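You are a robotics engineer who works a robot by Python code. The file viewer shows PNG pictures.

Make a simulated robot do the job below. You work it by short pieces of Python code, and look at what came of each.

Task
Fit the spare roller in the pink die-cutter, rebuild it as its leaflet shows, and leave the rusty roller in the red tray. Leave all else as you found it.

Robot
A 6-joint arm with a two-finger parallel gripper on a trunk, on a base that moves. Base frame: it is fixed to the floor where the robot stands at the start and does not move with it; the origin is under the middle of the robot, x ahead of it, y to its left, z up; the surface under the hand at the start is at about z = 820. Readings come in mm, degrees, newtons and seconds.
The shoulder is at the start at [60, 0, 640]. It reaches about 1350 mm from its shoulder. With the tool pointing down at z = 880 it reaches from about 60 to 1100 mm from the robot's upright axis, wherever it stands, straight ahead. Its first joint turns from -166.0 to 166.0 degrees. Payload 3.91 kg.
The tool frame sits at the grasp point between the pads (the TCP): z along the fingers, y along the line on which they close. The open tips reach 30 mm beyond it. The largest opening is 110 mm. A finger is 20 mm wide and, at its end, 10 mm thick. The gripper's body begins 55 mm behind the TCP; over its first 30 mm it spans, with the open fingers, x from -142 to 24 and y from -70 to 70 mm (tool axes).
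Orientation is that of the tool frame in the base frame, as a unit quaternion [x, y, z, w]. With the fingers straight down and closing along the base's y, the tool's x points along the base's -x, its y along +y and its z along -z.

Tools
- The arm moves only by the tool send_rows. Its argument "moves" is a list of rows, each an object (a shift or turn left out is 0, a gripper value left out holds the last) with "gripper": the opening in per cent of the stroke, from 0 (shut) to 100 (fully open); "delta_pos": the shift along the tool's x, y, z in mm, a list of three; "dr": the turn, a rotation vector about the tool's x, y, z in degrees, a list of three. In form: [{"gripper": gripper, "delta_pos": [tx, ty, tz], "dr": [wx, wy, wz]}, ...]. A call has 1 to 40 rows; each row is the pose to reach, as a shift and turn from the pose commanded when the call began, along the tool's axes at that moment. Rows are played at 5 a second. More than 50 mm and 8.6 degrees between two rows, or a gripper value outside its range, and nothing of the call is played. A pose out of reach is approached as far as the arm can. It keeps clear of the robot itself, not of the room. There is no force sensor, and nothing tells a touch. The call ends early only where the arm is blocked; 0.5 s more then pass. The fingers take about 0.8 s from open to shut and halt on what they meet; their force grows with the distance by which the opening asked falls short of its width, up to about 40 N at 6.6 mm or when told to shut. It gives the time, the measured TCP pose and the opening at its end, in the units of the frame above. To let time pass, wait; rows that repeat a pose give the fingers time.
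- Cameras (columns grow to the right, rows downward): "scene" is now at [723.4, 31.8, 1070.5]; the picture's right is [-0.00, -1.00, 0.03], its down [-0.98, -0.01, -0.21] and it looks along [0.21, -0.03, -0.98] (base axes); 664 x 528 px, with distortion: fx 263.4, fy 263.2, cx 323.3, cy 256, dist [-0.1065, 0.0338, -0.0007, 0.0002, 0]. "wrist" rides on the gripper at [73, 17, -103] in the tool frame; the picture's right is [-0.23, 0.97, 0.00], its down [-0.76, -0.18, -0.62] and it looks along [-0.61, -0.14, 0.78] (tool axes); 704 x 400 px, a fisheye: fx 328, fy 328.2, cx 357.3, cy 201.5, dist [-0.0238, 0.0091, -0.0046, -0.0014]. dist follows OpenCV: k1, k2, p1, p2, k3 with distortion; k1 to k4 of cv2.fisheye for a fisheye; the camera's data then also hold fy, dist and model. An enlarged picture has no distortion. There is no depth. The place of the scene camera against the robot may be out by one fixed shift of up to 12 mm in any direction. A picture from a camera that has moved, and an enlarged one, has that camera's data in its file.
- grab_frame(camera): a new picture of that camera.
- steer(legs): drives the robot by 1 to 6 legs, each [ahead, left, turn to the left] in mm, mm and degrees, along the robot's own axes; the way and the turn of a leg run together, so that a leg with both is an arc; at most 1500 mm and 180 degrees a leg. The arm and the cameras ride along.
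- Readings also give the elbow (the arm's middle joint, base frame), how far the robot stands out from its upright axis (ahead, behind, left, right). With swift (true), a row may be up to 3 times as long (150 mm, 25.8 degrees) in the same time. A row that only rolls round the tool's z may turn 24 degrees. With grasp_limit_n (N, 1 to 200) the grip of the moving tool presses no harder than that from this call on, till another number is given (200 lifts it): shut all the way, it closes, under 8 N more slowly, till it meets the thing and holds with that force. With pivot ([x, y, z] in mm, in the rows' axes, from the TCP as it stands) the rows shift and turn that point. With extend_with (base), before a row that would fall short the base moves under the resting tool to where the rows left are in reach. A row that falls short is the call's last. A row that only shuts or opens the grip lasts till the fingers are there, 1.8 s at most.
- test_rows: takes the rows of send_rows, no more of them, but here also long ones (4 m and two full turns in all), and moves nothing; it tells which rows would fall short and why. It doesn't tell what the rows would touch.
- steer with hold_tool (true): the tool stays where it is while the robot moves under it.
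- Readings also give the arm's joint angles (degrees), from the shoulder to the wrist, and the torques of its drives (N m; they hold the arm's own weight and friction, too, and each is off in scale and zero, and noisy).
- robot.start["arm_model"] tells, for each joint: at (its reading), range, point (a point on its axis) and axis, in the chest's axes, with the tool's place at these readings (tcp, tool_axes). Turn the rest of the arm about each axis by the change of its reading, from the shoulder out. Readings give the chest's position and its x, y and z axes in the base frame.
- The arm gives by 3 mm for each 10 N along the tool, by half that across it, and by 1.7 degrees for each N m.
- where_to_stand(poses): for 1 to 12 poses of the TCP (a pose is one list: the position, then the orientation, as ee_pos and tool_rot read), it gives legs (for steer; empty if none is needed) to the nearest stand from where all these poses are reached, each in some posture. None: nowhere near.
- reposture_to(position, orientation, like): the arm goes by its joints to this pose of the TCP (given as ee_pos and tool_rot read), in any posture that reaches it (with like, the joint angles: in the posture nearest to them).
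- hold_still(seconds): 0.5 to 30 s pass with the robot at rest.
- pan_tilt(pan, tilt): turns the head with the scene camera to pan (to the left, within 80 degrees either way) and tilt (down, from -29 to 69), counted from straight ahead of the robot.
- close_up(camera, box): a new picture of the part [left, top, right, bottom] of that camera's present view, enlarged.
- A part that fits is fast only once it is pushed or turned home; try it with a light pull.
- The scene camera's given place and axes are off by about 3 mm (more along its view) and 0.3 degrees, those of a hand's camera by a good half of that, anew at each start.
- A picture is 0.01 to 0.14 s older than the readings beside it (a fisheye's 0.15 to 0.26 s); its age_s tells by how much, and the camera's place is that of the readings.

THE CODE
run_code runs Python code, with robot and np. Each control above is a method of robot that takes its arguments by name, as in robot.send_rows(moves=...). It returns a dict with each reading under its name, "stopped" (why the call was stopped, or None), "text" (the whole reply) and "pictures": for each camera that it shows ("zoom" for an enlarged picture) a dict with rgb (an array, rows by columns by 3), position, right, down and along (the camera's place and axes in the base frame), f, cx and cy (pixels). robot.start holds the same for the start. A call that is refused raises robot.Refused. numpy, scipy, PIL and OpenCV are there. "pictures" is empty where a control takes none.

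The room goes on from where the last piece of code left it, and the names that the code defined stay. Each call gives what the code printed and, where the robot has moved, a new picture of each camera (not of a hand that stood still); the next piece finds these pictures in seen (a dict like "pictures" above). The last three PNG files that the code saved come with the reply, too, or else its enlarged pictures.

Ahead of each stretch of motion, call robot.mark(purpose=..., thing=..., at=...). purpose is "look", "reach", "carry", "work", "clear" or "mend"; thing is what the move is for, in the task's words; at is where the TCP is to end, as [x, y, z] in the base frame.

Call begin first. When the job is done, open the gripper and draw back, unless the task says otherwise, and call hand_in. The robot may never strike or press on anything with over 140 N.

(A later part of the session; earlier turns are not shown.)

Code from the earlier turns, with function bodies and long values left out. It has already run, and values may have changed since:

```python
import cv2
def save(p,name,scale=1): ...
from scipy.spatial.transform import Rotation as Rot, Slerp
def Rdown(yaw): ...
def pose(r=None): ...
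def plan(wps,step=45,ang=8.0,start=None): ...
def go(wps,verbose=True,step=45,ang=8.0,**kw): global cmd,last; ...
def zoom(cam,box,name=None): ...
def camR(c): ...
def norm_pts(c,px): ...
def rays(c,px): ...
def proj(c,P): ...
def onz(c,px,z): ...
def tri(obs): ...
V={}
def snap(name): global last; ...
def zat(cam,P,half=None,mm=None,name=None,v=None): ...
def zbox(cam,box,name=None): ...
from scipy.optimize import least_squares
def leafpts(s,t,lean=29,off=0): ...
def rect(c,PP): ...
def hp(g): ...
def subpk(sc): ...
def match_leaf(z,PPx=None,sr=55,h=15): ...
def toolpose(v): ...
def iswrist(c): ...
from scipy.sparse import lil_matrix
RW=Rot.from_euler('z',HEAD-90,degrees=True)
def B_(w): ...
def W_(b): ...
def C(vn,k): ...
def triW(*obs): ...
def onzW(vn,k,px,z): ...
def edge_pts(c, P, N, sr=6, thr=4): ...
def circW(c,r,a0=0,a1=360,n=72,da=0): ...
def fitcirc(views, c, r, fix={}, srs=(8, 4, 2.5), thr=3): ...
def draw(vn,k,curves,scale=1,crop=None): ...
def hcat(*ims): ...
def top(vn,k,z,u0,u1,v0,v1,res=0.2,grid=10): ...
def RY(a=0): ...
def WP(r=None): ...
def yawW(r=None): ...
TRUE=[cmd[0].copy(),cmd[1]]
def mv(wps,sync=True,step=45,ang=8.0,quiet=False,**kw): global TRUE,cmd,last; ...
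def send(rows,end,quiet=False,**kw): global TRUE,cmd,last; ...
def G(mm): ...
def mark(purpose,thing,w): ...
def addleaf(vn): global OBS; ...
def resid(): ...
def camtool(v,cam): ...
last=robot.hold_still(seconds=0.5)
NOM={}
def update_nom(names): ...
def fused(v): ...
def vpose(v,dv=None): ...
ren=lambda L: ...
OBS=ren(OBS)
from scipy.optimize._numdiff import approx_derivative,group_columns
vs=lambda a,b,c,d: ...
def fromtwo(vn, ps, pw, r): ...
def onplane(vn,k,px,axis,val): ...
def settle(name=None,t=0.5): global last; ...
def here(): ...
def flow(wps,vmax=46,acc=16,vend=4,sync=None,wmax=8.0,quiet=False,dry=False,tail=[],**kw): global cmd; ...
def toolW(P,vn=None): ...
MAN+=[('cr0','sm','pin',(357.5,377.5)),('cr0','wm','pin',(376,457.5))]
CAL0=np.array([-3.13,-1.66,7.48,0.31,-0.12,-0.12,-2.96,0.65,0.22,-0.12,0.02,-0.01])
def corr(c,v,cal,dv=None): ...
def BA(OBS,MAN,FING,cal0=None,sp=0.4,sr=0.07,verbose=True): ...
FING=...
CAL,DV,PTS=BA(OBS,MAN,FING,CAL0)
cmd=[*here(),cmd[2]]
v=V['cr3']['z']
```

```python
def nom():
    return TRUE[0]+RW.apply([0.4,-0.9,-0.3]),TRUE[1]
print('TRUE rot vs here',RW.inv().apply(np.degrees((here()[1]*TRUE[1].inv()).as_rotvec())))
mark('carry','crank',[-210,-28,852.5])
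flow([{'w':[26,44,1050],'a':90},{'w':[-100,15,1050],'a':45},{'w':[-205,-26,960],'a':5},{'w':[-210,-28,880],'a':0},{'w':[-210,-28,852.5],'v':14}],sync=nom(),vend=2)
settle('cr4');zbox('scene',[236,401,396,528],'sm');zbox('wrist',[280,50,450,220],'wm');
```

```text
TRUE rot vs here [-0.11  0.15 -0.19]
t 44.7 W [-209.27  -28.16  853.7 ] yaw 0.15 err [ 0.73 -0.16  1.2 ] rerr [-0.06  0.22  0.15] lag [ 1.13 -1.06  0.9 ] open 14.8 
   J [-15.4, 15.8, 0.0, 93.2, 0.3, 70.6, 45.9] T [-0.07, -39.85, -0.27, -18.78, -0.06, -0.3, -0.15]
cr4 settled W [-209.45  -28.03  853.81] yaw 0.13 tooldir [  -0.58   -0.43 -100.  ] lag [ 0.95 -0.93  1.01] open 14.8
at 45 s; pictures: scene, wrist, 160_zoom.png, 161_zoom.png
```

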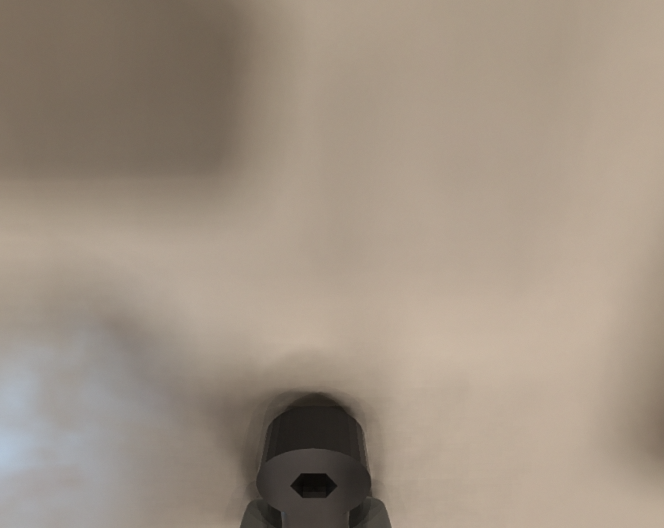

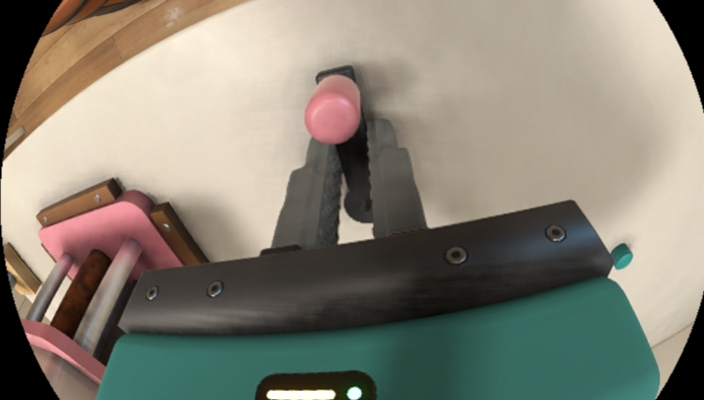

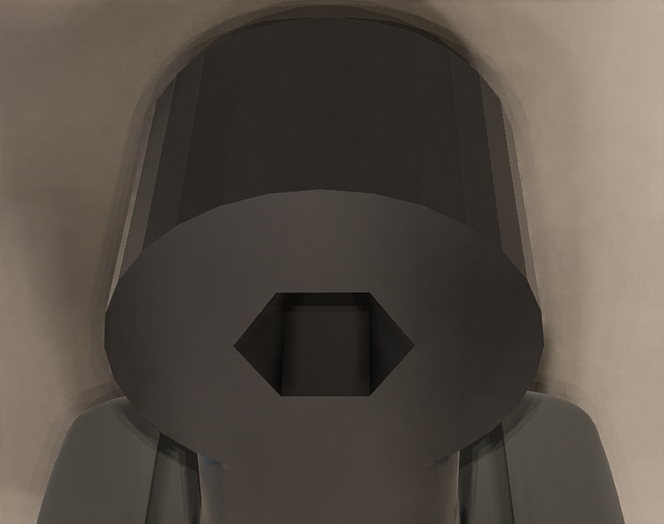

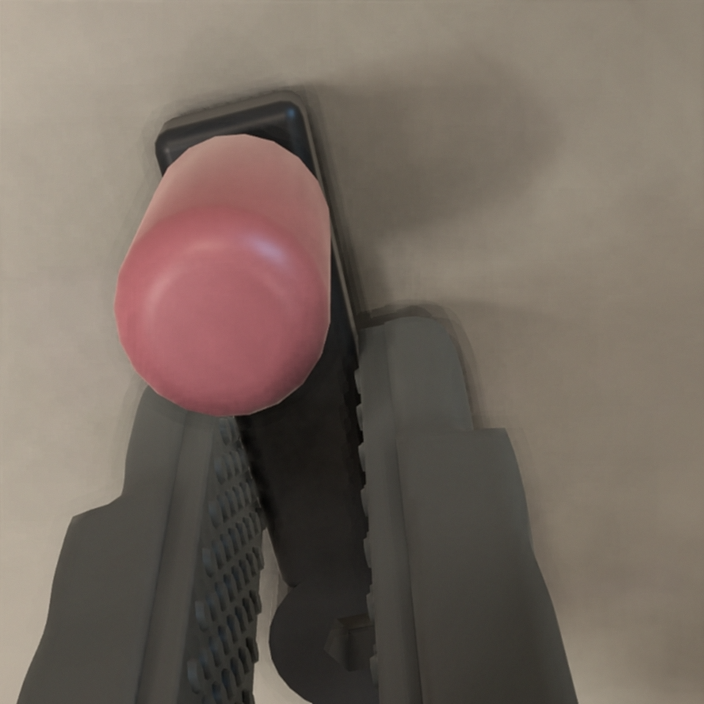

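```python
nR=fitcirc([('cr0','snR',230,420),('cr0','wn',110,290)],[49.7,-0.3,971.3],13.5,srs=(14,6,3))
nL=fitcirc([('cr0','snL',200,380),('B','sm',170,330),('Bw','wm',60,240)],[-50.5,-0.3,971.3],13.5,srs=(14,6,3))
mark('clear','crank',[-210,-28,910])
mv([{'g':G(32)}],sync=False)
settle('cr5');zbox('scene',[236,401,396,528],'sm');zbox('wrist',[280,50,450,220],'wm')
mark('reach','right thumb nut',[nR[0],nR[1],988])
flow([{'w':[-210,-28,905],'a':0},{'w':[-165,-25,1020],'a':-30},{'w':[-30,-10,1055],'a':-100,'g':G(44)},{'w':[nR[0],nR[1],1035],'a':-135},{'w':[nR[0],nR[1],1015]}],sync=nom())
settle('nr0')
zat('scene',B_(nR[:3]),half=75,name='sm');zat('wrist',B_(nR[:3]),half=60,name='wm')
save(hcat(draw('nr0','sm',[circW(nR[:3],nR[3])],1.35),draw('nr0','wm',[circW(nR[:3],nR[3])])),'a.png')
```

```text
circle [ 50.13   0.5  969.96  13.21] med res px 0.26 n 84
circle [-50.47   0.01 968.49  13.45] med res px 0.26 n 213
t 45.9 W [-211.55  -28.82  852.4 ] yaw 0.15 err [-1.55 -0.82 -0.1 ] rerr [0.05 0.25 0.15] lag [-1.15 -1.72 -0.4 ] open 31.7 
   J [-15.5, 15.8, 0.0, 93.4, 0.1, 70.3, 46.1] T [-0.69, -42.58, -0.12, -20.15, -0.15, -0.21, -0.06]
cr5 settled W [-210.99  -28.79  852.89] yaw 0.11 tooldir [  -0.44    0.21 -100.  ] lag [-0.59 -1.69  0.09] open 31.7
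t 51.3 W [  50.01   -0.13 1014.9 ] yaw -135.20 err [-0.12 -0.62 -0.1 ] rerr [-0.07  0.09 -0.2 ] lag [ 0.28 -1.52 -0.4 ] open 43.9 
   J [3.8, 0.9, 0.0, 94.8, 0.2, 84.1, 162.0] T [-0.13, -27.37, -0.01, -20.6, -0.09, 0.02, -0.15]
nr0 settled W [  50.2    -0.57 1015.44] yaw -135.09 tooldir [  -0.2    -0.17 -100.  ] lag [ 0.47 -1.97  0.14] open 43.9
at 52 s; pictures: scene, wrist, a.png
```

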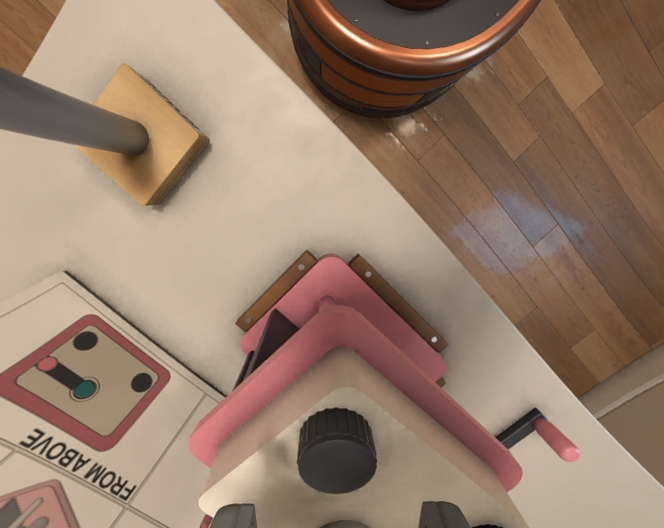

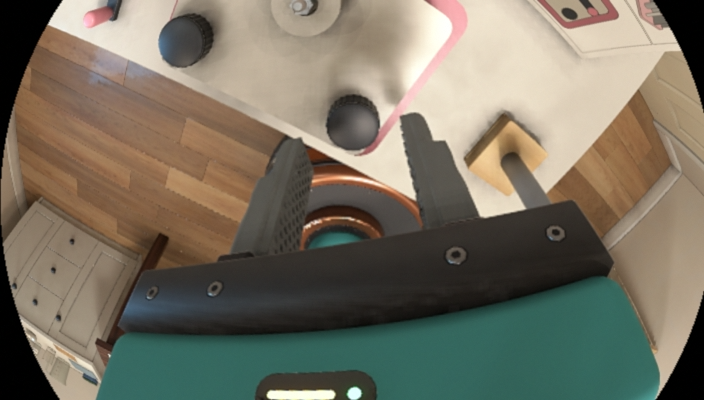

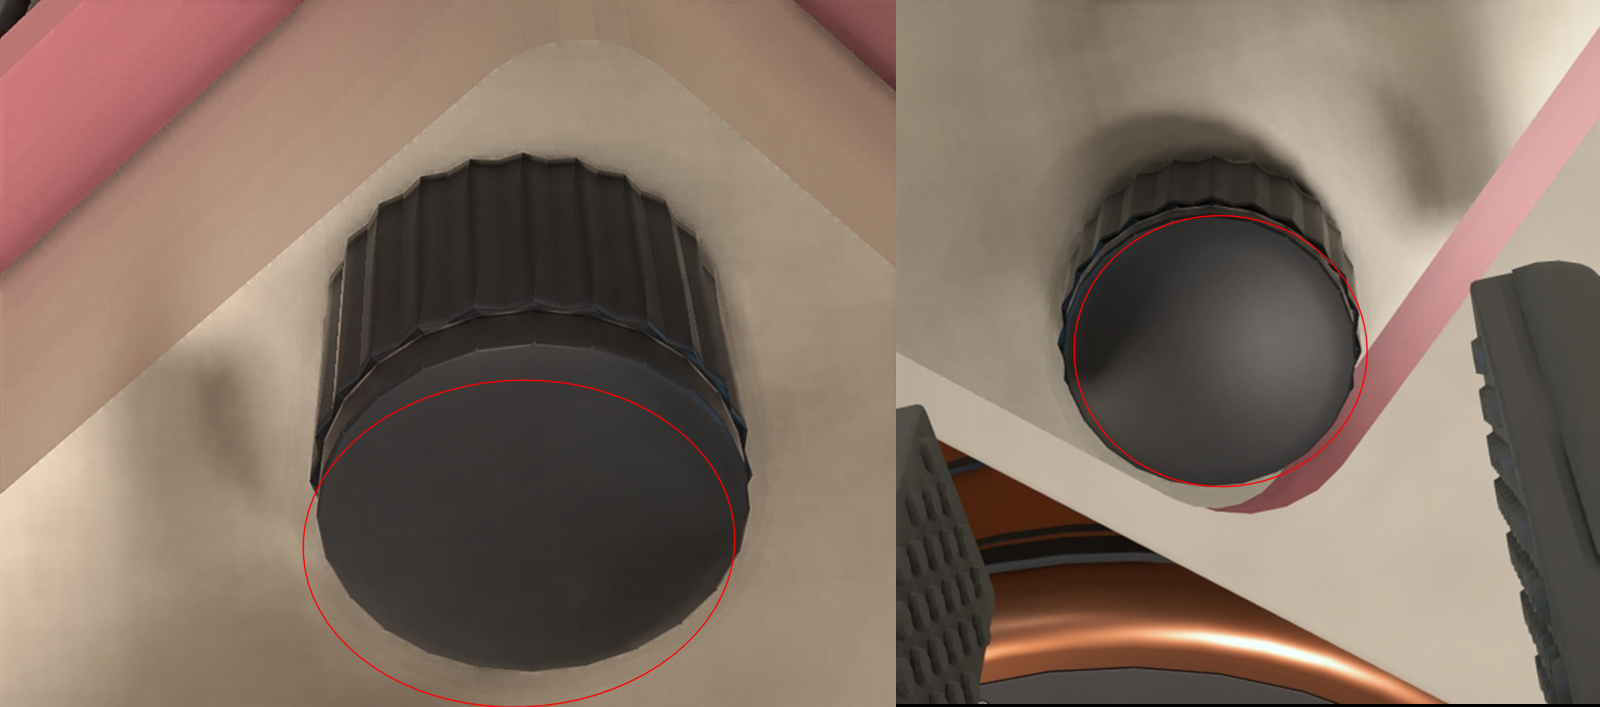

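```python
zbox('scene',[0,280,200,440]);zbox('scene',[0,370,200,528]);zbox('wrist',[530,0,690,90]);zbox('scene',[280,235,460,378],'ssc');zbox('wrist',[250,0,360,70],'wpin')
addleaf('nr0')
z=V['nr0']['z']
def blob(vn,k,P,r=9):
    c=C(vn,k);p=proj(c,P)[0];x,y=np.round(p).astype(int);g=c['rgb'][y-2*r:y+2*r+1,x-2*r:x+2*r+1].astype(float)
    w=np.clip(g[...,2]/np.maximum(g[...,0],1)-0.78,0,0.1);yy,xx=np.mgrid[-2*r:2*r+1,-2*r:2*r+1];w*=(xx**2+yy**2<(1.6*r)**2)
    return p,np.array([x+(w*xx).sum()/w.sum(),y+(w*yy).sum()/w.sum()])
print(blob('nr0','ssc',PTS['scR']),blob('nr0','ssc',PTS['scL']),proj(C('nr0','wpin'),PTS['pin']))
save(hcat(draw('nr0','ssc',[PTS['scR'],PTS['scL']]),draw('nr0','wpin',[PTS['pin']])),'a.png')
```

```text
nr0 s2 20; nr0 s3 34; nr0 w4 47; (array([313.05, 146.67]), array([315.81, 140.06])) (array([554.88, 383.31]), array([556.46, 377.04])) [[328.52 157.45]]
at 52 s; pictures: a.png
```

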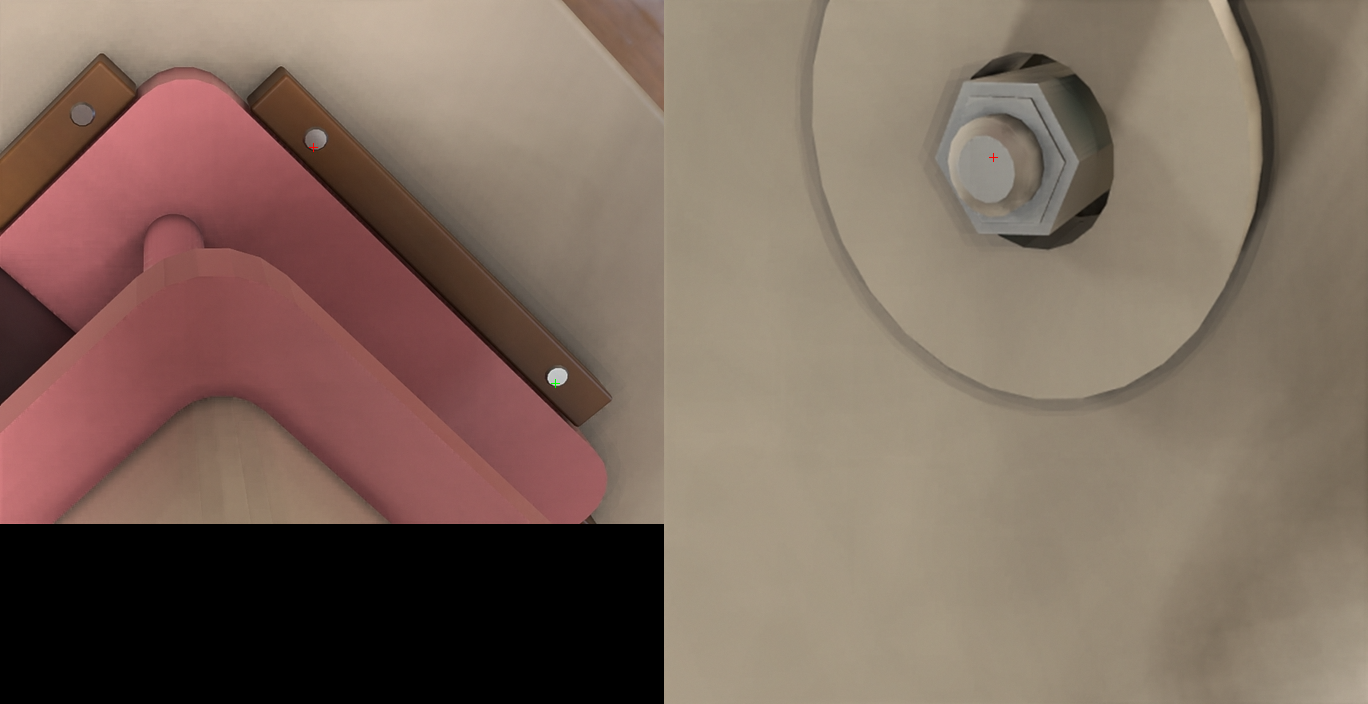

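```python
MAN+=[('nr0','ssc','scR',(315.8,139.3)),('nr0','ssc','scL',(557,376.5)),('nr0','ssc','rF',(82.5,114.3)),('cr0','wn','rF',(339.5/0.8,55/0.8))]
CAL,DV,PTS=BA(OBS,MAN,FING,CAL)
for i,P in PTS.items():
    if isinstance(i,str): print(i,W_(P))
nR=fitcirc([('nr0','sm',80,200),('nr0','wm',-110,20)],[49.6,-0.3,968.7],13.5,srs=(14,6,3))
save(hcat(draw('nr0','sm',[circW(nR[:3],nR[3])],1.35),draw('nr0','wm',[circW(nR[:3],nR[3])])),'a.png')
```

```text
rms 1.1643863886310866 n 2089
cal [  -2.51    2.6  -103.18    0.33   -0.06   -0.31   -3.69    0.66   -0.78   -0.04    0.24   -0.19   -2.29   -3.33 -111.29]
sd  [0.17 0.19 8.7  0.04 0.04 0.1  0.17 0.17 0.54 0.04 0.04 0.11 0.06 0.06 8.71]
fing [-0.35  0.71  0.08]
A [ 0.19  0.1   0.11 -0.07 -0.   -0.08]
B [ 0.47 -0.13  0.22  0.   -0.05  0.  ]
Bw [-1.35  0.58  1.41  0.11  0.19  0.04]
cap0 [-0.17  0.36 -0.05  0.06 -0.03  0.01]
cap0w [-0.73 -0.09 -0.15  0.06 -0.15 -0.03]
cap1 [-0.31  0.03  0.26  0.09  0.07  0.02]
cr0 [-0.31 -0.06 -0.26  0.05 -0.06  0.03]
nr0 [ 0.24 -0.3  -0.34 -0.08 -0.08  0.02]
finger res px [-9.9  -6.3  -2.   -1.16 -3.69 -1.12 -5.5   1.95 -4.23  0.65  0.01 -0.32 -1.48  0.88 -0.03  4.3  -3.56  0.47 -5.68  3.35]
bL [-45.12  92.08 830.05]
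bR [ 42.58  92.93 831.71]
pin [ -1.06  43.14 991.4 ]
rF [ 86.38  -6.74 828.62]
scL [-44.48 -41.39 828.42]
scR [ 44.1  -40.7  829.04]
sp [239.68   7.86 957.24]
tc [ 341.08 -100.11  817.34]
circle [ 49.65   0.14 968.38  13.35] med res px 0.26 n 77
at 52 s; pictures: a.png
```

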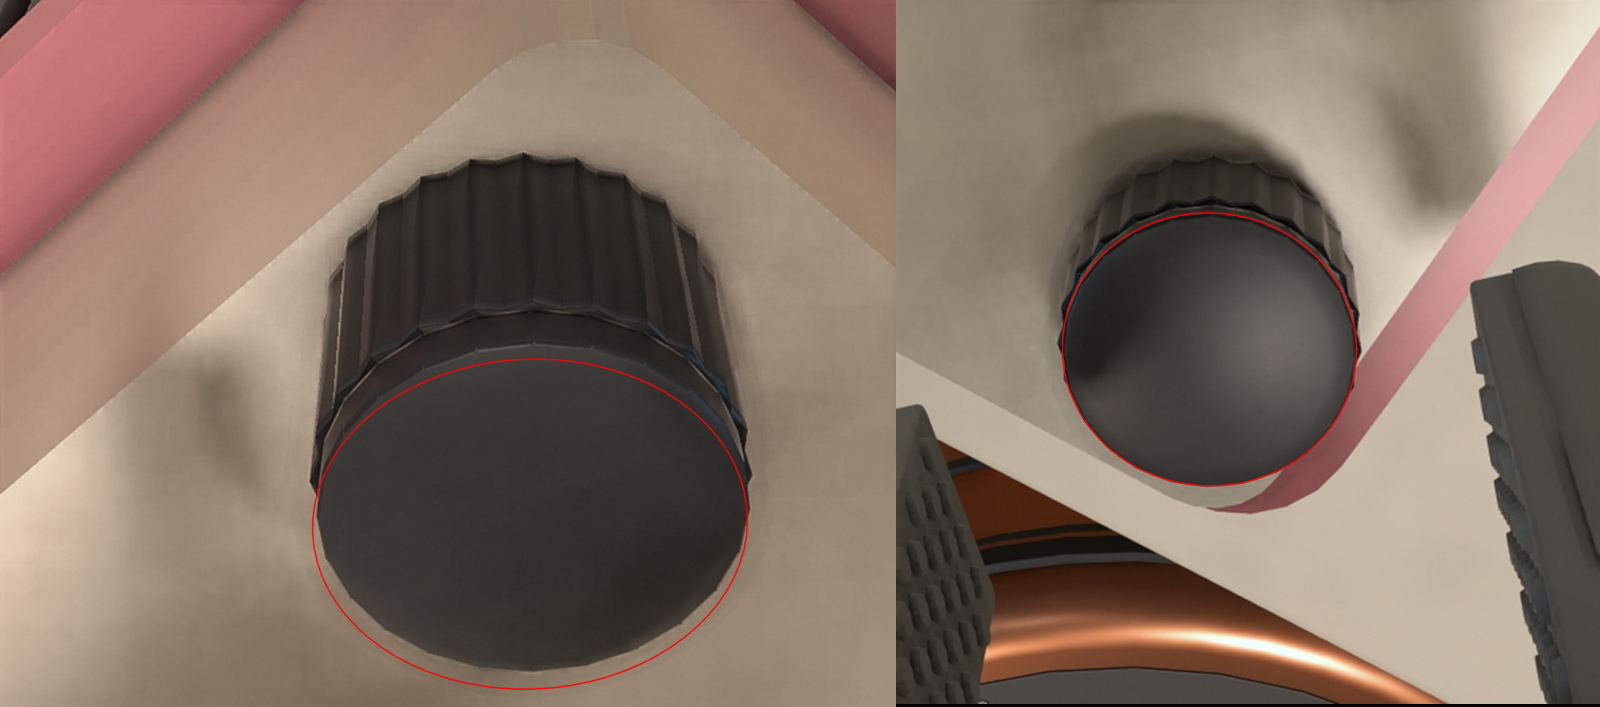

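```python
zbox('scene',[150,440,310,528],'sfl');zbox('scene',[370,440,530,528],'sfr')
print(camtool(V['nr0'],'scene'),camtool(V['nr0'],'wrist'),last['head pan, tilt'])
resid()
save(hcat(V['nr0']['z']['sfl']['rgb'],V['nr0']['z']['sfr']['rgb']),'a.png')
```

```text
(array([-84.52,   0.63, -25.32]), array([-10.89,  11.14, -89.53])) (array([  72.3 ,   16.24, -103.31]), array([-27.31, -34.58,  98.7 ])) [-0.1, 14.0]
('A', 's0') 33 [-0.07 -0.04] [0.19 0.18]
('A', 's1') 19 [-0.01  0.13] [0.23 0.24]
('A', 'w4') 44 [0.11 0.15] [0.2 0.2]
('A', 'w5') 64 [-0.11 -0.09] [0.23 0.28]
('B', 's0') 29 [-0.02 -0.05] [0.2  0.14]
('B', 's1') 46 [-0.01  0.04] [0.17 0.14]
('B', 's2') 44 [-0.01 -0.03] [0.14 0.16]
('Bw', 'w6') 8 [ 0.1  -0.23] [0.26 0.35]
('Bw', 'w7') 42 [0.05 0.11] [0.35 0.26]
('Bw', 'w8') 24 [-0.08 -0.15] [0.26 0.27]
('cap0', 's2') 22 [-0.14  0.08] [0.51 0.29]
('cap0', 's3') 39 [ 0.09 -0.08] [0.41 0.35]
('cap0', 's4') 35 [-0.04  0.04] [0.36 0.28]
('cap0w', 'w5') 19 [-0.    0.07] [0.36 0.27]
('cap0w', 'w6') 18 [-0.02 -0.02] [0.29 0.29]
('cap1', 's2') 22 [-0.2 -0. ] [0.43 0.31]
('cap1', 's3') 39 [ 0.09 -0.18] [0.39 0.46]
('cap1', 's4') 36 [ 0.1  -0.03] [0.39 0.37]
('cap1', 'w5') 19 [0.05 0.14] [0.32 0.38]
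('cap1', 'w6') 18 [ 0.04 -0.89] [0.33 0.35]
('cr0', 's2') 20 [-0.05  0.09] [0.43 0.21]
('cr0', 's3') 42 [0.04 0.  ] [0.34 0.26]
('cr0', 's4') 46 [-0.05  0.06] [0.2  0.28]
('cr0', 'w5') 41 [0.12 0.29] [0.37 0.36]
('cr0', 'w6') 29 [-0.05  0.04] [0.33 0.23]
('cr0', 'w7') 20 [-0.28 -0.34] [0.29 0.58]
('nr0', 's2') 20 [ 0.25 -0.08] [0.38 0.19]
('nr0', 's3') 34 [0.   0.12] [0.4  0.31]
('nr0', 'w4') 47 [0.19 0.09] [0.25 0.23]
('A', 's2') 1 [-2.53 -1.08] [0. 0.]
('A', 'w6') 1 [-1.55  0.72] [0. 0.]
('B', 's3') 2 [-0.84 -0.14] [0.17 0.06]
('Bw', 'w9') 2 [-1.02  0.25] [0.85 0.1 ]
('A', 'sm') 2 [-0.29 -0.4 ] [0.04 0.05]
('A', 'wm') 2 [-1.15 -0.88] [0.08 0.38]
('Bw', 'wm') 1 [-0.02 -0.78] [0. 0.]
('cap0w', 'wsp') 2 [-0.54  1.68] [0.85 0.43]
('cap0', 'scene') 2 [-0.03  0.02] [0.06 0.01]
('B', 'sm') 2 [ 0.09 -0.09] [0.2  0.02]
('cr0', 'sm') 1 [-0.84 -0.07] [0. 0.]
('cr0', 'wm') 1 [-2.91  0.28] [0. 0.]
('nr0', 'ssc') 3 [-0.01  0.42] [0.14 0.26]
('cr0', 'wn') 1 [-0.07 -0.1 ] [0. 0.]
at 52 s; pictures: a.png
```

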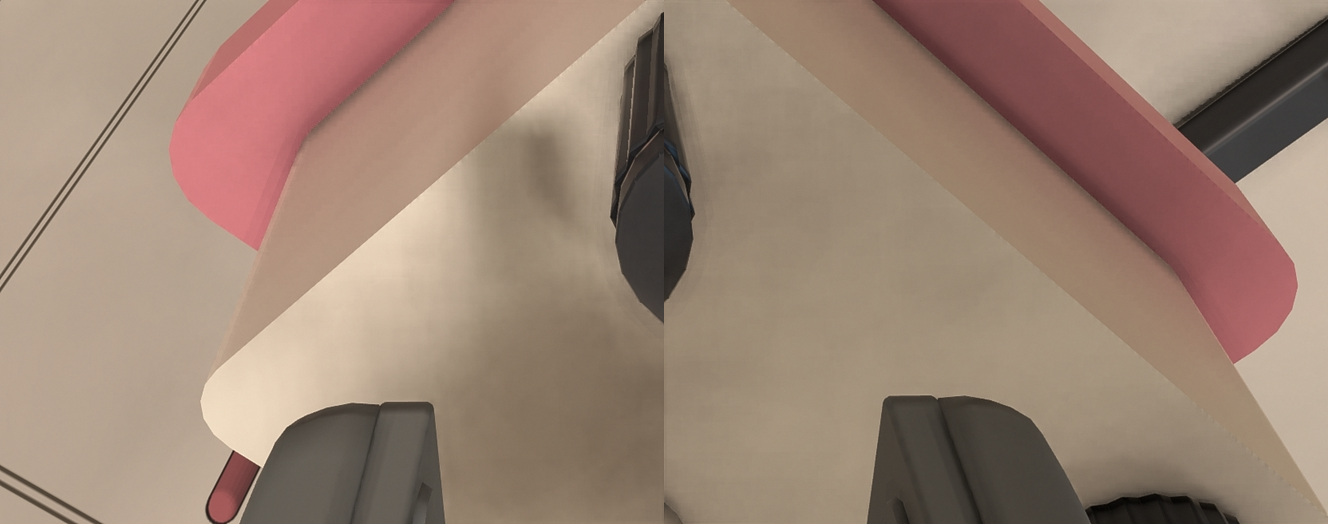

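```python
FING+=[('nr0','sfl',(-1,1),(433,402)),('nr0','sfr',(-1,-1),(220,396))]
def corr(c,v,cal,dv=None):
    p,R=vpose(v,None if dv is None else dv[:6]);w=iswrist(c);x=cal[6:12] if w else cal[0:6];t0,R0=NOM['wrist' if w else 'scene']
    if not w and dv is not None and len(dv)>6: x=x+dv[6:12]
    if not w and not v.get('std',True):
        p0,Rr=vpose(v);t0=Rr.inv().apply(c['position']-p0);R0=Rr.inv()*Rot.from_matrix(camR(c))
    M=(R*Rot.from_rotvec(np.radians(x[3:6]))*R0).as_matrix();o=dict(c)
    o.update(position=p+R.apply(t0+x[:3])+(0 if w else v.get('rh',Rot.identity()).apply(cal[12:15])),right=M[:,0],down=M[:,1],along=M[:,2]);return o
_vp=vpose
def vpose(v,dv=None): return _vp(v,None if dv is None else dv[:6])
def BA(OBS,MAN,FING,cal0=None,sp=0.4,sr=0.07,jp=0.3,jr=0.1,verbose=True):
    views=sorted({o[0] for o in OBS+MAN+FING});ids=sorted({o[2] for o in OBS+MAN},key=str)
    allo=[o+(0.4,) for o in OBS]+[o+(1.2 if o[1] not in('scene','wrist') else 0.5,) for o in MAN]
    ids=[i for i in ids if sum(o[2]==i for o in allo)>1];idx={i:n for n,i in enumerate(ids)}
    allo=[o for o in allo if o[2] in idx]
    P0=np.array([tri([(corr(V[o[0]]['z'][o[1]],V[o[0]],cal0),o[3]) for o in allo if o[2]==i])[0] for i in ids])
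    groups={}
    for o in allo: groups.setdefault((o[0],o[1]),[]).append(o)
    Gs=[(vn,k,np.array([idx[o[2]] for o in g]),np.array([o[3] for o in g]),np.array([o[4] for o in g])) for (vn,k),g in groups.items()]
    Li=np.array([n for n,i in enumerate(ids) if isinstance(i,tuple) and i[0]=='L'])
    c0=P0[Li].mean(0);n0=np.linalg.svd(P0[Li]-c0)[2]
    nv=len(views);ng=15+12*nv+6
    sig=np.array([[sp]*3+[sr]*3+[jp]*3+[jr]*3 for vn in views])*np.array([[5 if V[vn].get('loose') else 1] for vn in views])
    def f(x):
        cal=x[:15];dv=x[15:15+12*nv].reshape(-1,12);pl=x[ng-6:ng-3];fg=x[ng-3:ng];P=x[ng:].reshape(-1,3);r=[]
        for vn,k,ii,px,sg in Gs:
            c=corr(V[vn]['z'][k],V[vn],cal,dv[views.index(vn)]);r.append(((proj(c,P[ii])-px)/sg[:,None]).ravel())
        Q=(P[Li]-c0)@n0.T;r.append((Q[:,2]-pl[0]-pl[1]*Q[:,0]/100-pl[2]*Q[:,1]/100)/0.05)
        for vn,k,(sx,sy),px in FING:
            v=V[vn];d=dv[views.index(vn)];p,R=vpose(v,d);c=corr(v['z'][k],v,cal,d)
            r.append((proj(c,p+R.apply([sx*(10+fg[0]),sy*(v['open']/2+fg[1]),30+fg[2]]))[0]-px)/2.0)
        r+=[(fg-[0,1.2,0])/np.array([0.7,0.7,0.5]),cal/np.array([3,3,1,.4,.4,.4,2,2,2,.25,.25,.25,7,7,7]),(dv/sig).ravel()]
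        return np.concatenate(r)
    x0=np.r_[cal0,np.zeros(ng-15),P0.ravel()];n=len(f(x0))
    Sp=lil_matrix((n,len(x0)),dtype=int);Sp[:,:ng]=1;row=0
    for vn,k,ii,px,sg in Gs:
        for i in ii: Sp[row:row+2,ng+3*i:ng+3*i+3]=1;row+=2
    for i in Li: Sp[row,ng+3*i:ng+3*i+3]=1;row+=1
    Sp=Sp.tocsr();gr=group_columns(Sp);x=x0;npri=3+15+12*nv
    for it in range(5):
        r=f(x);J=approx_derivative(f,x,method='2-point',abs_step=1e-4,sparsity=(Sp,gr))
        w=1/np.sqrt(1+(r/2.5)**2) if it>1 else np.ones(len(r));w[-npri:]=1
        Jw=J.multiply(w[:,None]).tocsr();Hs=(Jw.T@Jw).toarray();x=x-np.linalg.solve(Hs,Jw.T@(r*w))
    r=f(x);cov=np.linalg.inv(Hs)
    if verbose:
        print('rms',np.sqrt(np.mean(r**2)),'n',n);print('cal',x[:15]);print('sd ',np.sqrt(np.diag(cov))[:15]);print('fing',x[ng-3:ng])
        for vn,d in zip(views,x[15:15+12*nv].reshape(-1,12)): print(vn,d)
        m_=len(FING)*2;print('finger res px',r[-npri-m_:-npri]*2.0)
    return x[:15],{vn:d for vn,d in zip(views,x[15:15+12*nv].reshape(-1,12))},{i:x[ng+3*n:ng+3*n+3] for n,i in enumerate(ids)}
CAL1=np.array([-3.45,2.23,-0.46,0.31,-0.09,0.07,-3.16,1.01,-0.86,-0.05,0.03,0.14,-2.22,-3.48,-7.74])
CAL,DV,PTS=BA(OBS,MAN,FING,CAL1)
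for i,P in PTS.items():
    if isinstance(i,str): print(i,W_(P))
```

```text
rms 0.6938370833919947 n 2153
cal [-2.9   1.96  0.13  0.32 -0.08  0.09 -3.45  0.31 -1.07 -0.16  0.15  0.14 -1.97 -3.08 -7.35]
sd  [0.22 0.23 0.99 0.05 0.05 0.11 0.18 0.17 0.53 0.04 0.04 0.11 0.17 0.17 1.11]
fing [-0.38  0.8   0.04]
A [ 0.17  0.06  0.17 -0.02  0.03  0.04  0.22  0.03 -0.27 -0.06  0.04  0.04]
B [-0.36  0.15  0.17 -0.   -0.01  0.   -0.04  0.07  0.    0.01 -0.03  0.02]
Bw [-0.78  0.84  1.7   0.07  0.3   0.01  0.    0.    0.    0.    0.    0.  ]
cap0 [ 0.04  0.1  -0.13 -0.   -0.   -0.    0.01  0.06  0.07 -0.   -0.02  0.02]
cap0w [-0.14  0.09  0.01  0.01 -0.03 -0.06  0.    0.    0.    0.    0.    0.  ]
cap1 [-0.18  0.24 -0.22  0.03 -0.01 -0.02 -0.25 -0.25 -0.12  0.05 -0.05 -0.01]
cap3 [ 0.   -0.    0.   -0.   -0.    0.    0.04  0.03  0.07 -0.   -0.01  0.  ]
cr0 [-0.15 -0.09  0.01  0.02 -0.01  0.01 -0.05  0.06  0.18  0.    0.03 -0.02]
nr0 [ 0.51 -0.49 -0.06 -0.02 -0.04 -0.03  0.04  0.02  0.07  0.02  0.03 -0.06]
finger res px [-1.17 -1.1   0.85  0.27  0.02 -0.51 -1.45  0.1  -0.22  0.31  0.96  0.13 -1.06 -0.07  0.11  0.35  0.4   0.52 -0.65  1.92 -0.58 -0.59  1.21 -0.14]
bL [-44.93  92.74 830.05]
bR [ 42.9   92.99 832.05]
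pin [ -1.1   43.55 991.88]
rF [ 86.01  -6.95 829.57]
scL [-44.68 -40.92 829.94]
scR [ 43.59 -40.75 830.33]
sp [239.35   6.58 957.86]
tc [ 339.65 -101.95  818.24]
at 52 s; pictures: none, as the robot has not moved
```

```python
nR=fitcirc([('nr0','sm',80,200),('nr0','wm',-110,20)],[49.9,-0.6,968.2],13.3,srs=(14,6,3))
nR2=fitcirc([('cr0','snR',230,420),('cr0','wn',110,290)],[49.7,-0.3,969],13.3,srs=(10,6,3))
print(W_(here()[0]),W_(nom()[0]))
NR=np.array([49.7,-0.3])
flow([{'w':[*NR,1000],'a':-135},{'w':[*NR,988.3]}],sync=nom(),vmax=20,vend=2,tail=[{'g':0}])
settle('nr1');zbox('scene',[255,401,415,528],'sm');zbox('wrist',[282,70,432,220],'wm')
save(hcat(V['nr1']['z']['sm']['rgb'],V['nr1']['z']['wm']['rgb']),'a.png')
```

```text
circle [ 49.44  -0.12 968.51  13.31] med res px 0.25 n 143
circle [ 49.45  -0.1  968.52  13.32] med res px 0.23 n 141
[  50.36    0.12 1015.38] [  50.13    0.5  1015.  ]
t 53.5 W [ 49.74   1.11 987.8 ] yaw -135.08 err [ 0.04  1.41 -0.5 ] rerr [-0.07  0.09 -0.08] lag [ 0.44  0.51 -0.8 ] open 27.0 
   J [3.8, 1.0, 0.0, 97.6, 0.2, 81.3, 162.0] T [-1.43, -27.34, -0.09, -20.22, 0.19, 0.16, -0.02]
nr1 settled W [ 50.51  -0.12 988.47] yaw -135.08 tooldir [  -0.2    -0.18 -100.  ] lag [ 1.21 -0.72 -0.13] open 27.0
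at 54 s; pictures: scene, wrist, a.png
```

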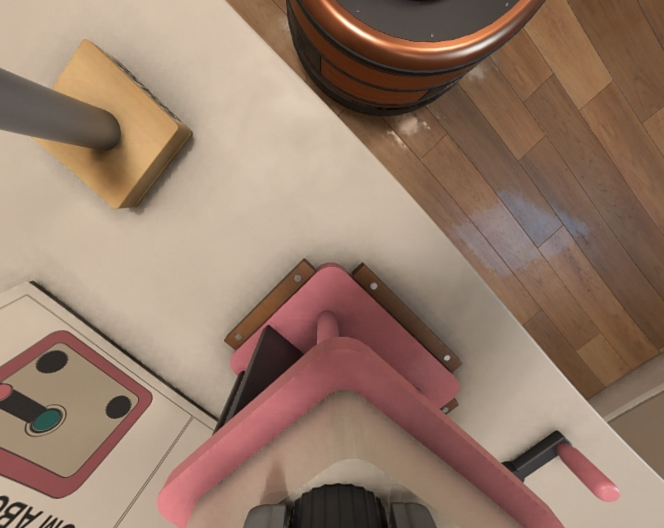

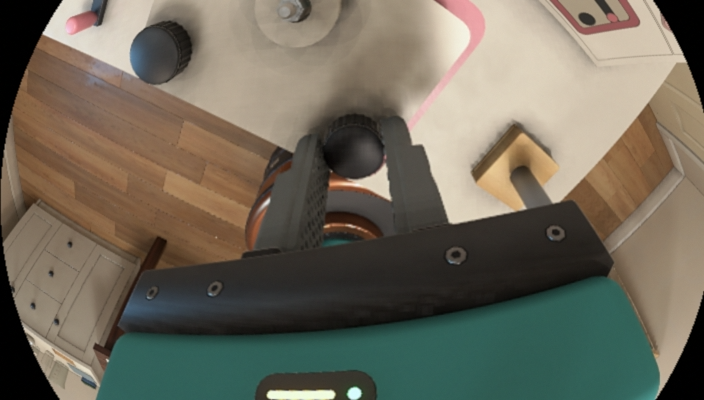

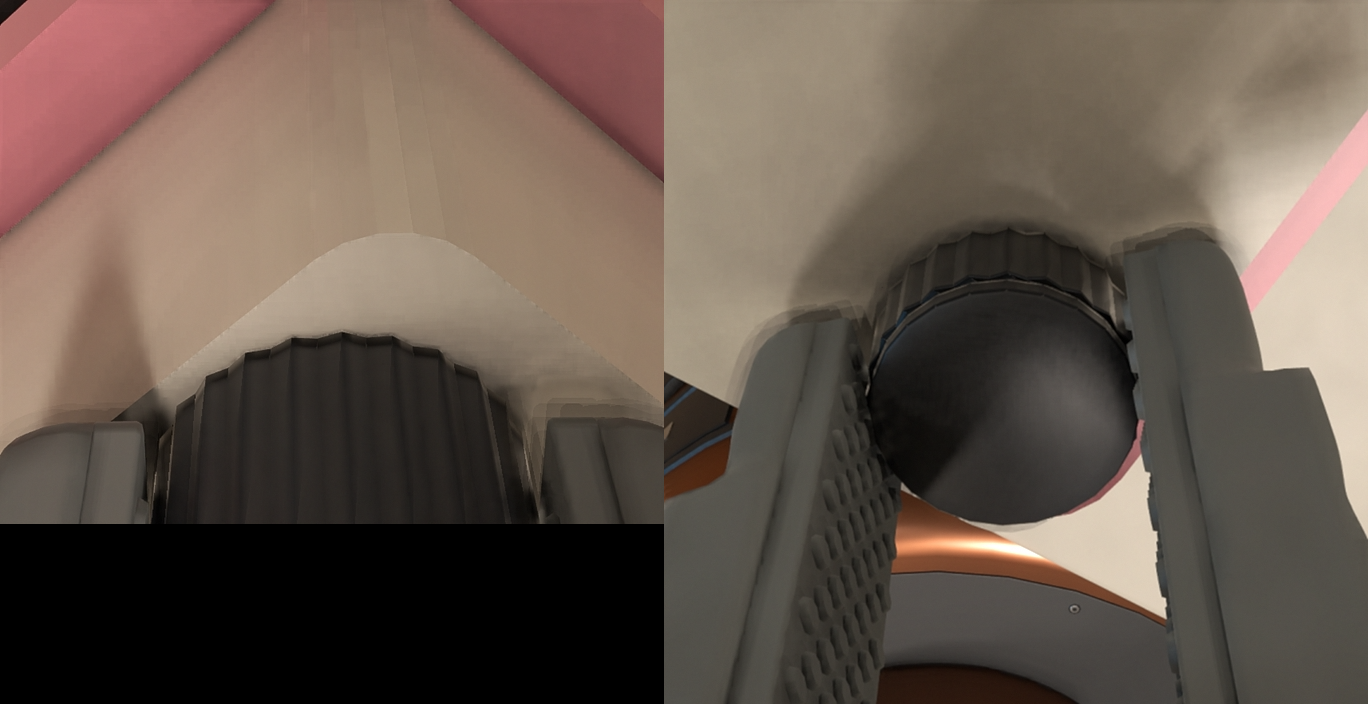

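```python
def roll(deg,g=None,dz=0,pre=[],post=[],stepdeg=23.5,quiet=False,**kw):
    """pure roll about the tool axis; deg>0 is anticlockwise seen from above; dz: rise spread over the turn"""
    global cmd
    g=cmd[2] if g is None else g
    n=int(np.ceil(abs(deg)/stepdeg));rows=list(pre)
    for i in range(1,n+1): rows.append({'gripper':float(g),'delta_pos':[0,0,float(-dz*i/n)],'dr':[0,0,float(-deg*i/n)]})
    for gg in post: rows.append({'gripper':float(gg),'delta_pos':[0,0,float(-dz)],'dr':[0,0,float(-deg)]})
    end=[cmd[0]+cmd[1].apply([0,0,-dz]),cmd[1]*Rot.from_rotvec([0,0,-np.radians(deg)]),rows[-1]['gripper']]
    return send(rows,end,quiet,**kw)
mark('work','right thumb nut',[*NR,991])
roll(2,stepdeg=1)
try:
    roll(322,dz=1.5)
except robot.Refused as e:
    print('refused',e)
```

```text
t 54.8 W [ 49.74   1.11 987.8 ] yaw -133.24 err [ 0.04  1.41 -0.5 ] rerr [-0.14  0.18 -0.24] lag [ 0.44  0.51 -0.8 ] open 27.0 
   J [3.8, 1.0, 0.0, 97.6, 0.2, 81.3, 160.2] T [-1.66, -27.02, -0.06, -20.07, 0.29, 0.4, -0.22]
t 58.4 W [ 49.42  -0.71 989.7 ] yaw -170.54 err [-0.28 -0.41 -0.1 ] rerr [-0.22  0.28  0.46] lag [ 0.12 -1.31 -0.4 ] open 27.0 
   J [3.8, 1.0, 0.0, 97.5, 0.3, 81.3, -162.4] T [-0.19, -26.95, -0.08, -23.14, 0.21, -0.68, -0.07]
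at 58 s; pictures: scene, wrist
```

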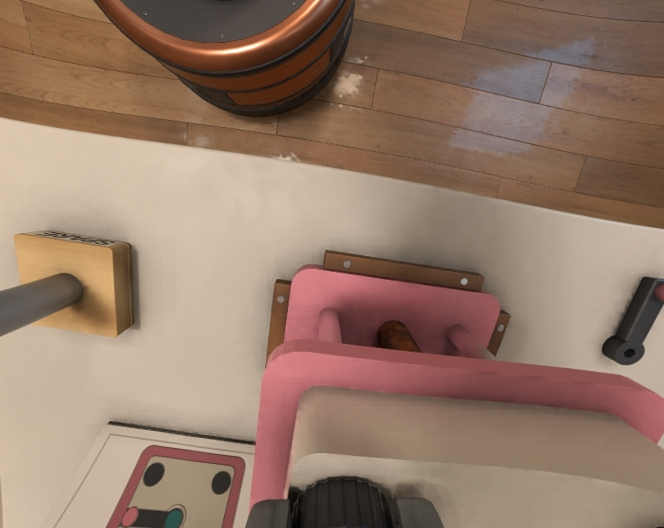

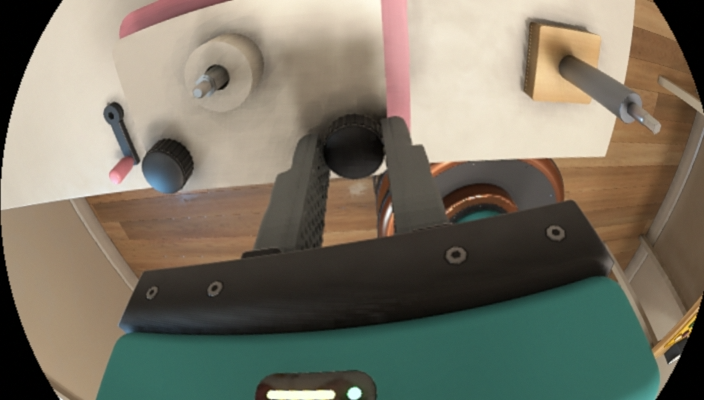

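```python
def regrip(deg,dz=0,op=38):
    roll(deg,g=G(op),dz=dz,pre=[{'gripper':G(op),'delta_pos':[0,0,0],'dr':[0,0,0]}],post=[0],quiet=True)
def nutview(name,xy,z):
    settle(name);zat('scene',B_([*xy,z-8]),half=80,name='sm');zat('wrist',B_([*xy,z-3]),half=62,name='wm')
    a=yawW()
    x=fitcirc([(name,'wm',a+20,a+160)],[*xy,z],13.32,fix={0:xy[0],1:xy[1],3:13.32},srs=(14,6,3))
    save(hcat(V[name]['z']['sm']['rgb'],draw(name,'wm',[circW(x[:3],x[3])])),'a.png',0.8)
    return x
regrip(-324)
roll(324,dz=2.0)
nutview('nr2',NR,972.3);
```

```text
t 66.0 W [ 51.11  -0.4  992.2 ] yaw -171.37 err [ 1.41 -0.1   0.4 ] rerr [-0.08  0.22 -0.37] lag [ 1.81 -1.    0.1 ] open 26.3 
   J [3.8, 1.0, 0.0, 97.3, 0.3, 81.5, -161.7] T [-2.08, -27.51, -0.16, -22.44, 0.25, 0.04, -0.03]
nr2 settled W [ 50.19  -0.8  992.07] yaw -171.26 tooldir [  -0.33   -0.15 -100.  ] lag [ 0.89 -1.4  -0.03] open 26.2
circle [ 49.7   -0.3  971.15  13.32] med res px 1.26 n 31
at 66 s; pictures: scene, wrist, a.png
```

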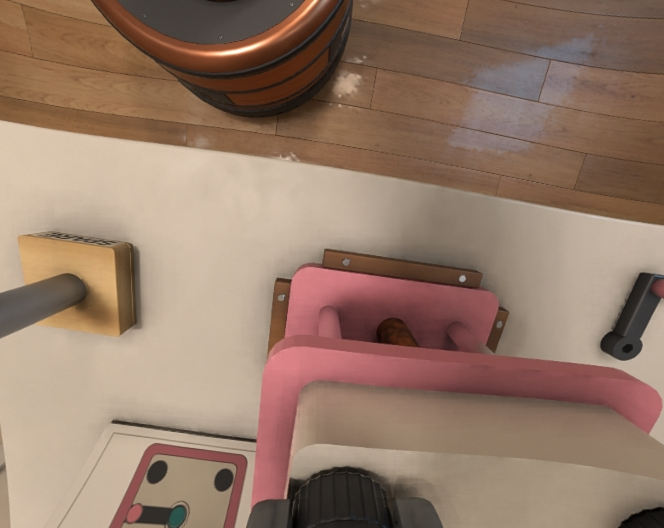

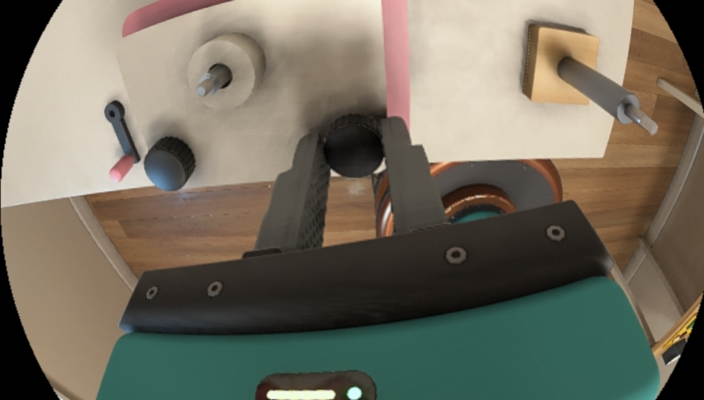

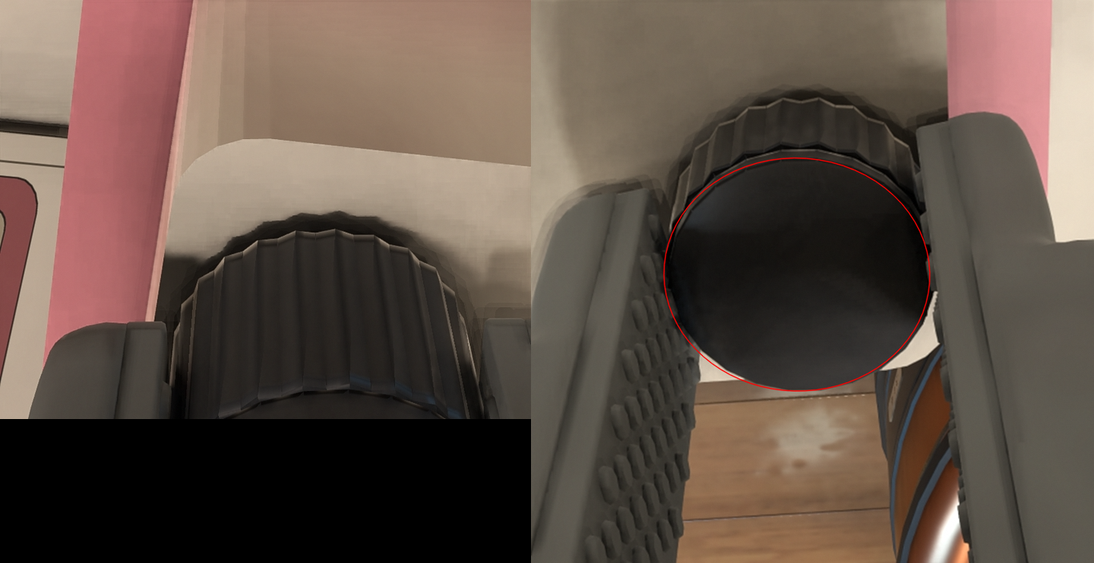

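```python
def fromtwo(vn,ps,pw,r,x0,ks='sm',kw='wm'):
    def f(x):
        o=[]
        for k,p in((ks,ps),(kw,pw)):
            a=proj(C(vn,k),circW(x,r,n=361));o.append(a[:,1].min()-p[1]);o.append(0.15*(a[a[:,1]<a[:,1].min()+6,0].mean()-p[0]))
        return np.array(o)
    return least_squares(lambda d:f(np.array(x0)+d),[0.,0,0],jac=lambda d:np.array([(f(np.array(x0)+d+e*0.3)-f(np.array(x0)+d-e*0.3))/0.6 for e in np.eye(3)]).T).x+x0
print(fromtwo('nr1',(343,332),(346,228),14,[49.7,0,956]))
print(fromtwo('nr2',(335/.8,230/.8),(803/.8-664,98/.8),14,[49.7,0,958]))
```

```text
[ 50.51   0.42 955.68]
[ 49.74  -0.74 957.8 ]
at 66 s; pictures: none, as the robot has not moved
```

```python
def nutfoot(name,xy,z):
    settle(name);zbox('scene',[255,401,415,528],'sm');zbox('wrist',[290,85,420,215],'wm')
    a=yawW()
    # knurl tips: fit the lower rim from dark silhouette in both cameras
    pts=[]
    for k in('sm','wm'):
        c=C(name,k);pr=proj(c,circW([*xy,z],14,n=181));i=pr[:,1].argmin();x0,y0=pr[i].astype(int)
        g=cv2.GaussianBlur(cv2.cvtColor(c['rgb'],cv2.COLOR_RGB2GRAY),(0,0),1).astype(float)
        pts.append((x0,y0))
    save(hcat(draw(name,'sm',[circW([*xy,z],14)]),draw(name,'wm',[circW([*xy,z],14)])[:524]),'a.png')
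regrip(-324,dz=-2.3)
roll(324,dz=2.6)
nutfoot('nr3',NR,958.9)
```

```text
t 74.1 W [ 49.97  -0.85 990.7 ] yaw -171.12 err [ 0.27 -0.55 -1.4 ] rerr [-0.11 -0.04 -0.12] lag [ 0.67 -1.45 -1.7 ] open 25.9 
   J [3.7, 1.0, 0.0, 97.4, 0.0, 81.6, -161.7] T [-0.32, -30.57, -0.25, -23.94, -0.08, -0.26, -0.12]
nr3 settled W [ 49.61  -1.48 990.81] yaw -171.22 tooldir [   0.13   -0.2  -100.  ] lag [ 0.31 -2.08 -1.59] open 25.9
at 75 s; pictures: scene, wrist, a.png
```

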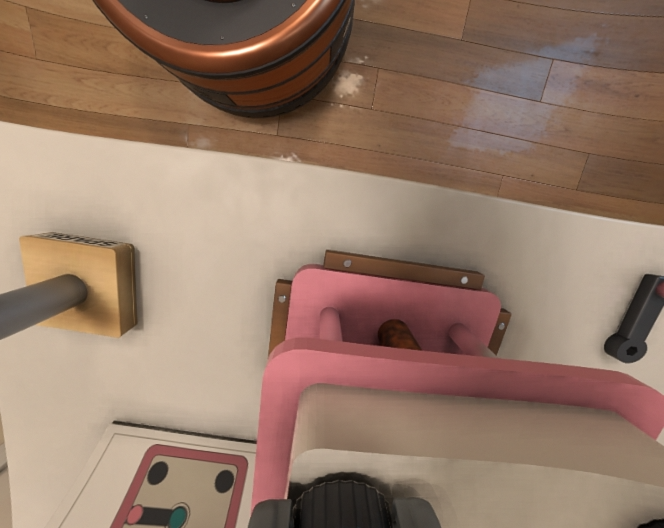

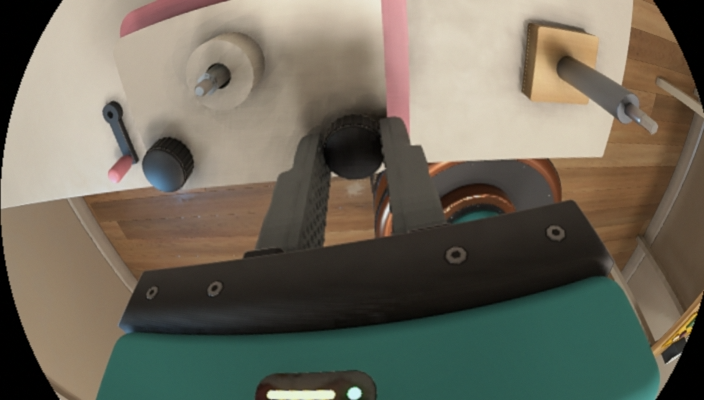

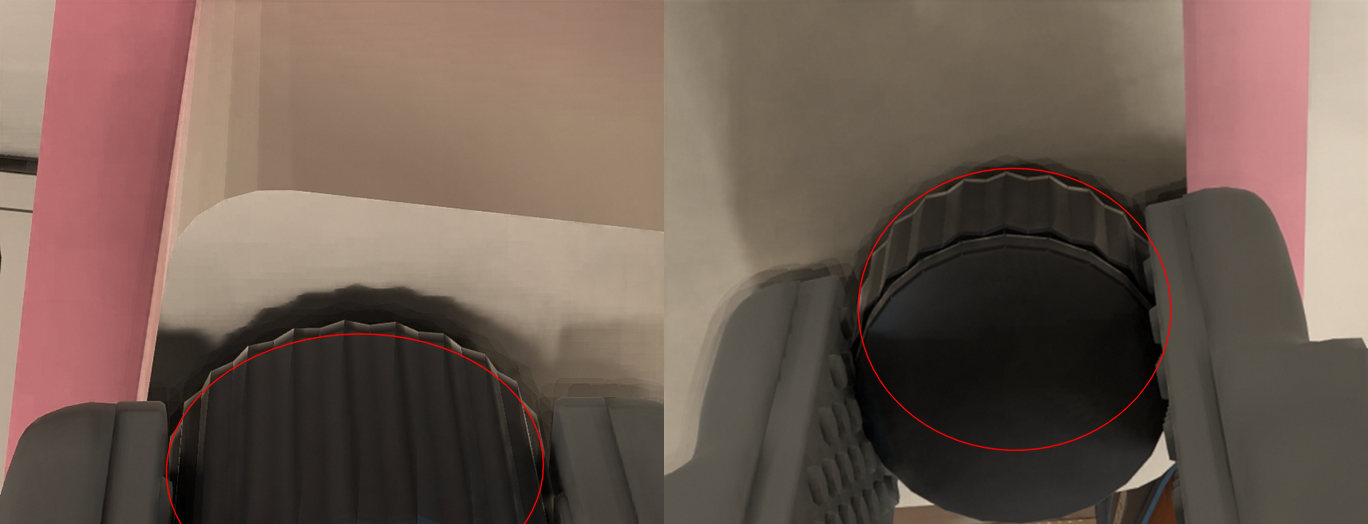

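```python
def lagz(name):
    settle(name);return W_(here()[0])[2]-TRUE[0][2]
for i in range(4):
    regrip(-324,dz=-1.7)
    roll(324,dz=2.8)
    lz=lagz('nr4');print('lag',lz)
    if lz>-1.0: break
zbox('scene',[255,401,415,528],'sm');zbox('wrist',[290,85,420,215],'wm');
```

```text
t 82.4 W [ 50.28   0.39 990.7 ] yaw -171.12 err [ 0.58  0.69 -2.5 ] rerr [ 0.04 -0.11 -0.12] lag [ 0.98 -0.21 -2.8 ] open 25.5 
   J [3.7, 1.0, 0.0, 97.3, -0.1, 81.5, -161.8] T [-1.03, -31.6, -0.35, -24.24, 0.1, 0.0, -0.16]
nr4 settled W [ 49.8   -0.12 991.45] yaw -171.03 tooldir [   0.21    0.16 -100.  ] lag [ 0.5  -0.72 -2.05] open 25.5
lag -2.0499649162383093
t 90.4 W [ 49.35  -0.98 994.7 ] yaw -170.90 err [-0.35 -0.68  0.4 ] rerr [-0.04  0.11  0.1 ] lag [ 0.05 -1.58  0.1 ] open 26.4 
   J [3.7, 1.0, 0.0, 97.0, 0.0, 81.9, -161.9] T [0.09, -27.38, -0.04, -20.74, 0.03, 0.04, -0.07]
nr4 settled W [ 49.29  -1.57 994.86] yaw -171.00 tooldir [  -0.17   -0.19 -100.  ] lag [-0.01 -2.17  0.26] open 26.4
lag 0.26368847089429437
at 91 s; pictures: scene, wrist, 219_zoom.png, 220_zoom.png
```

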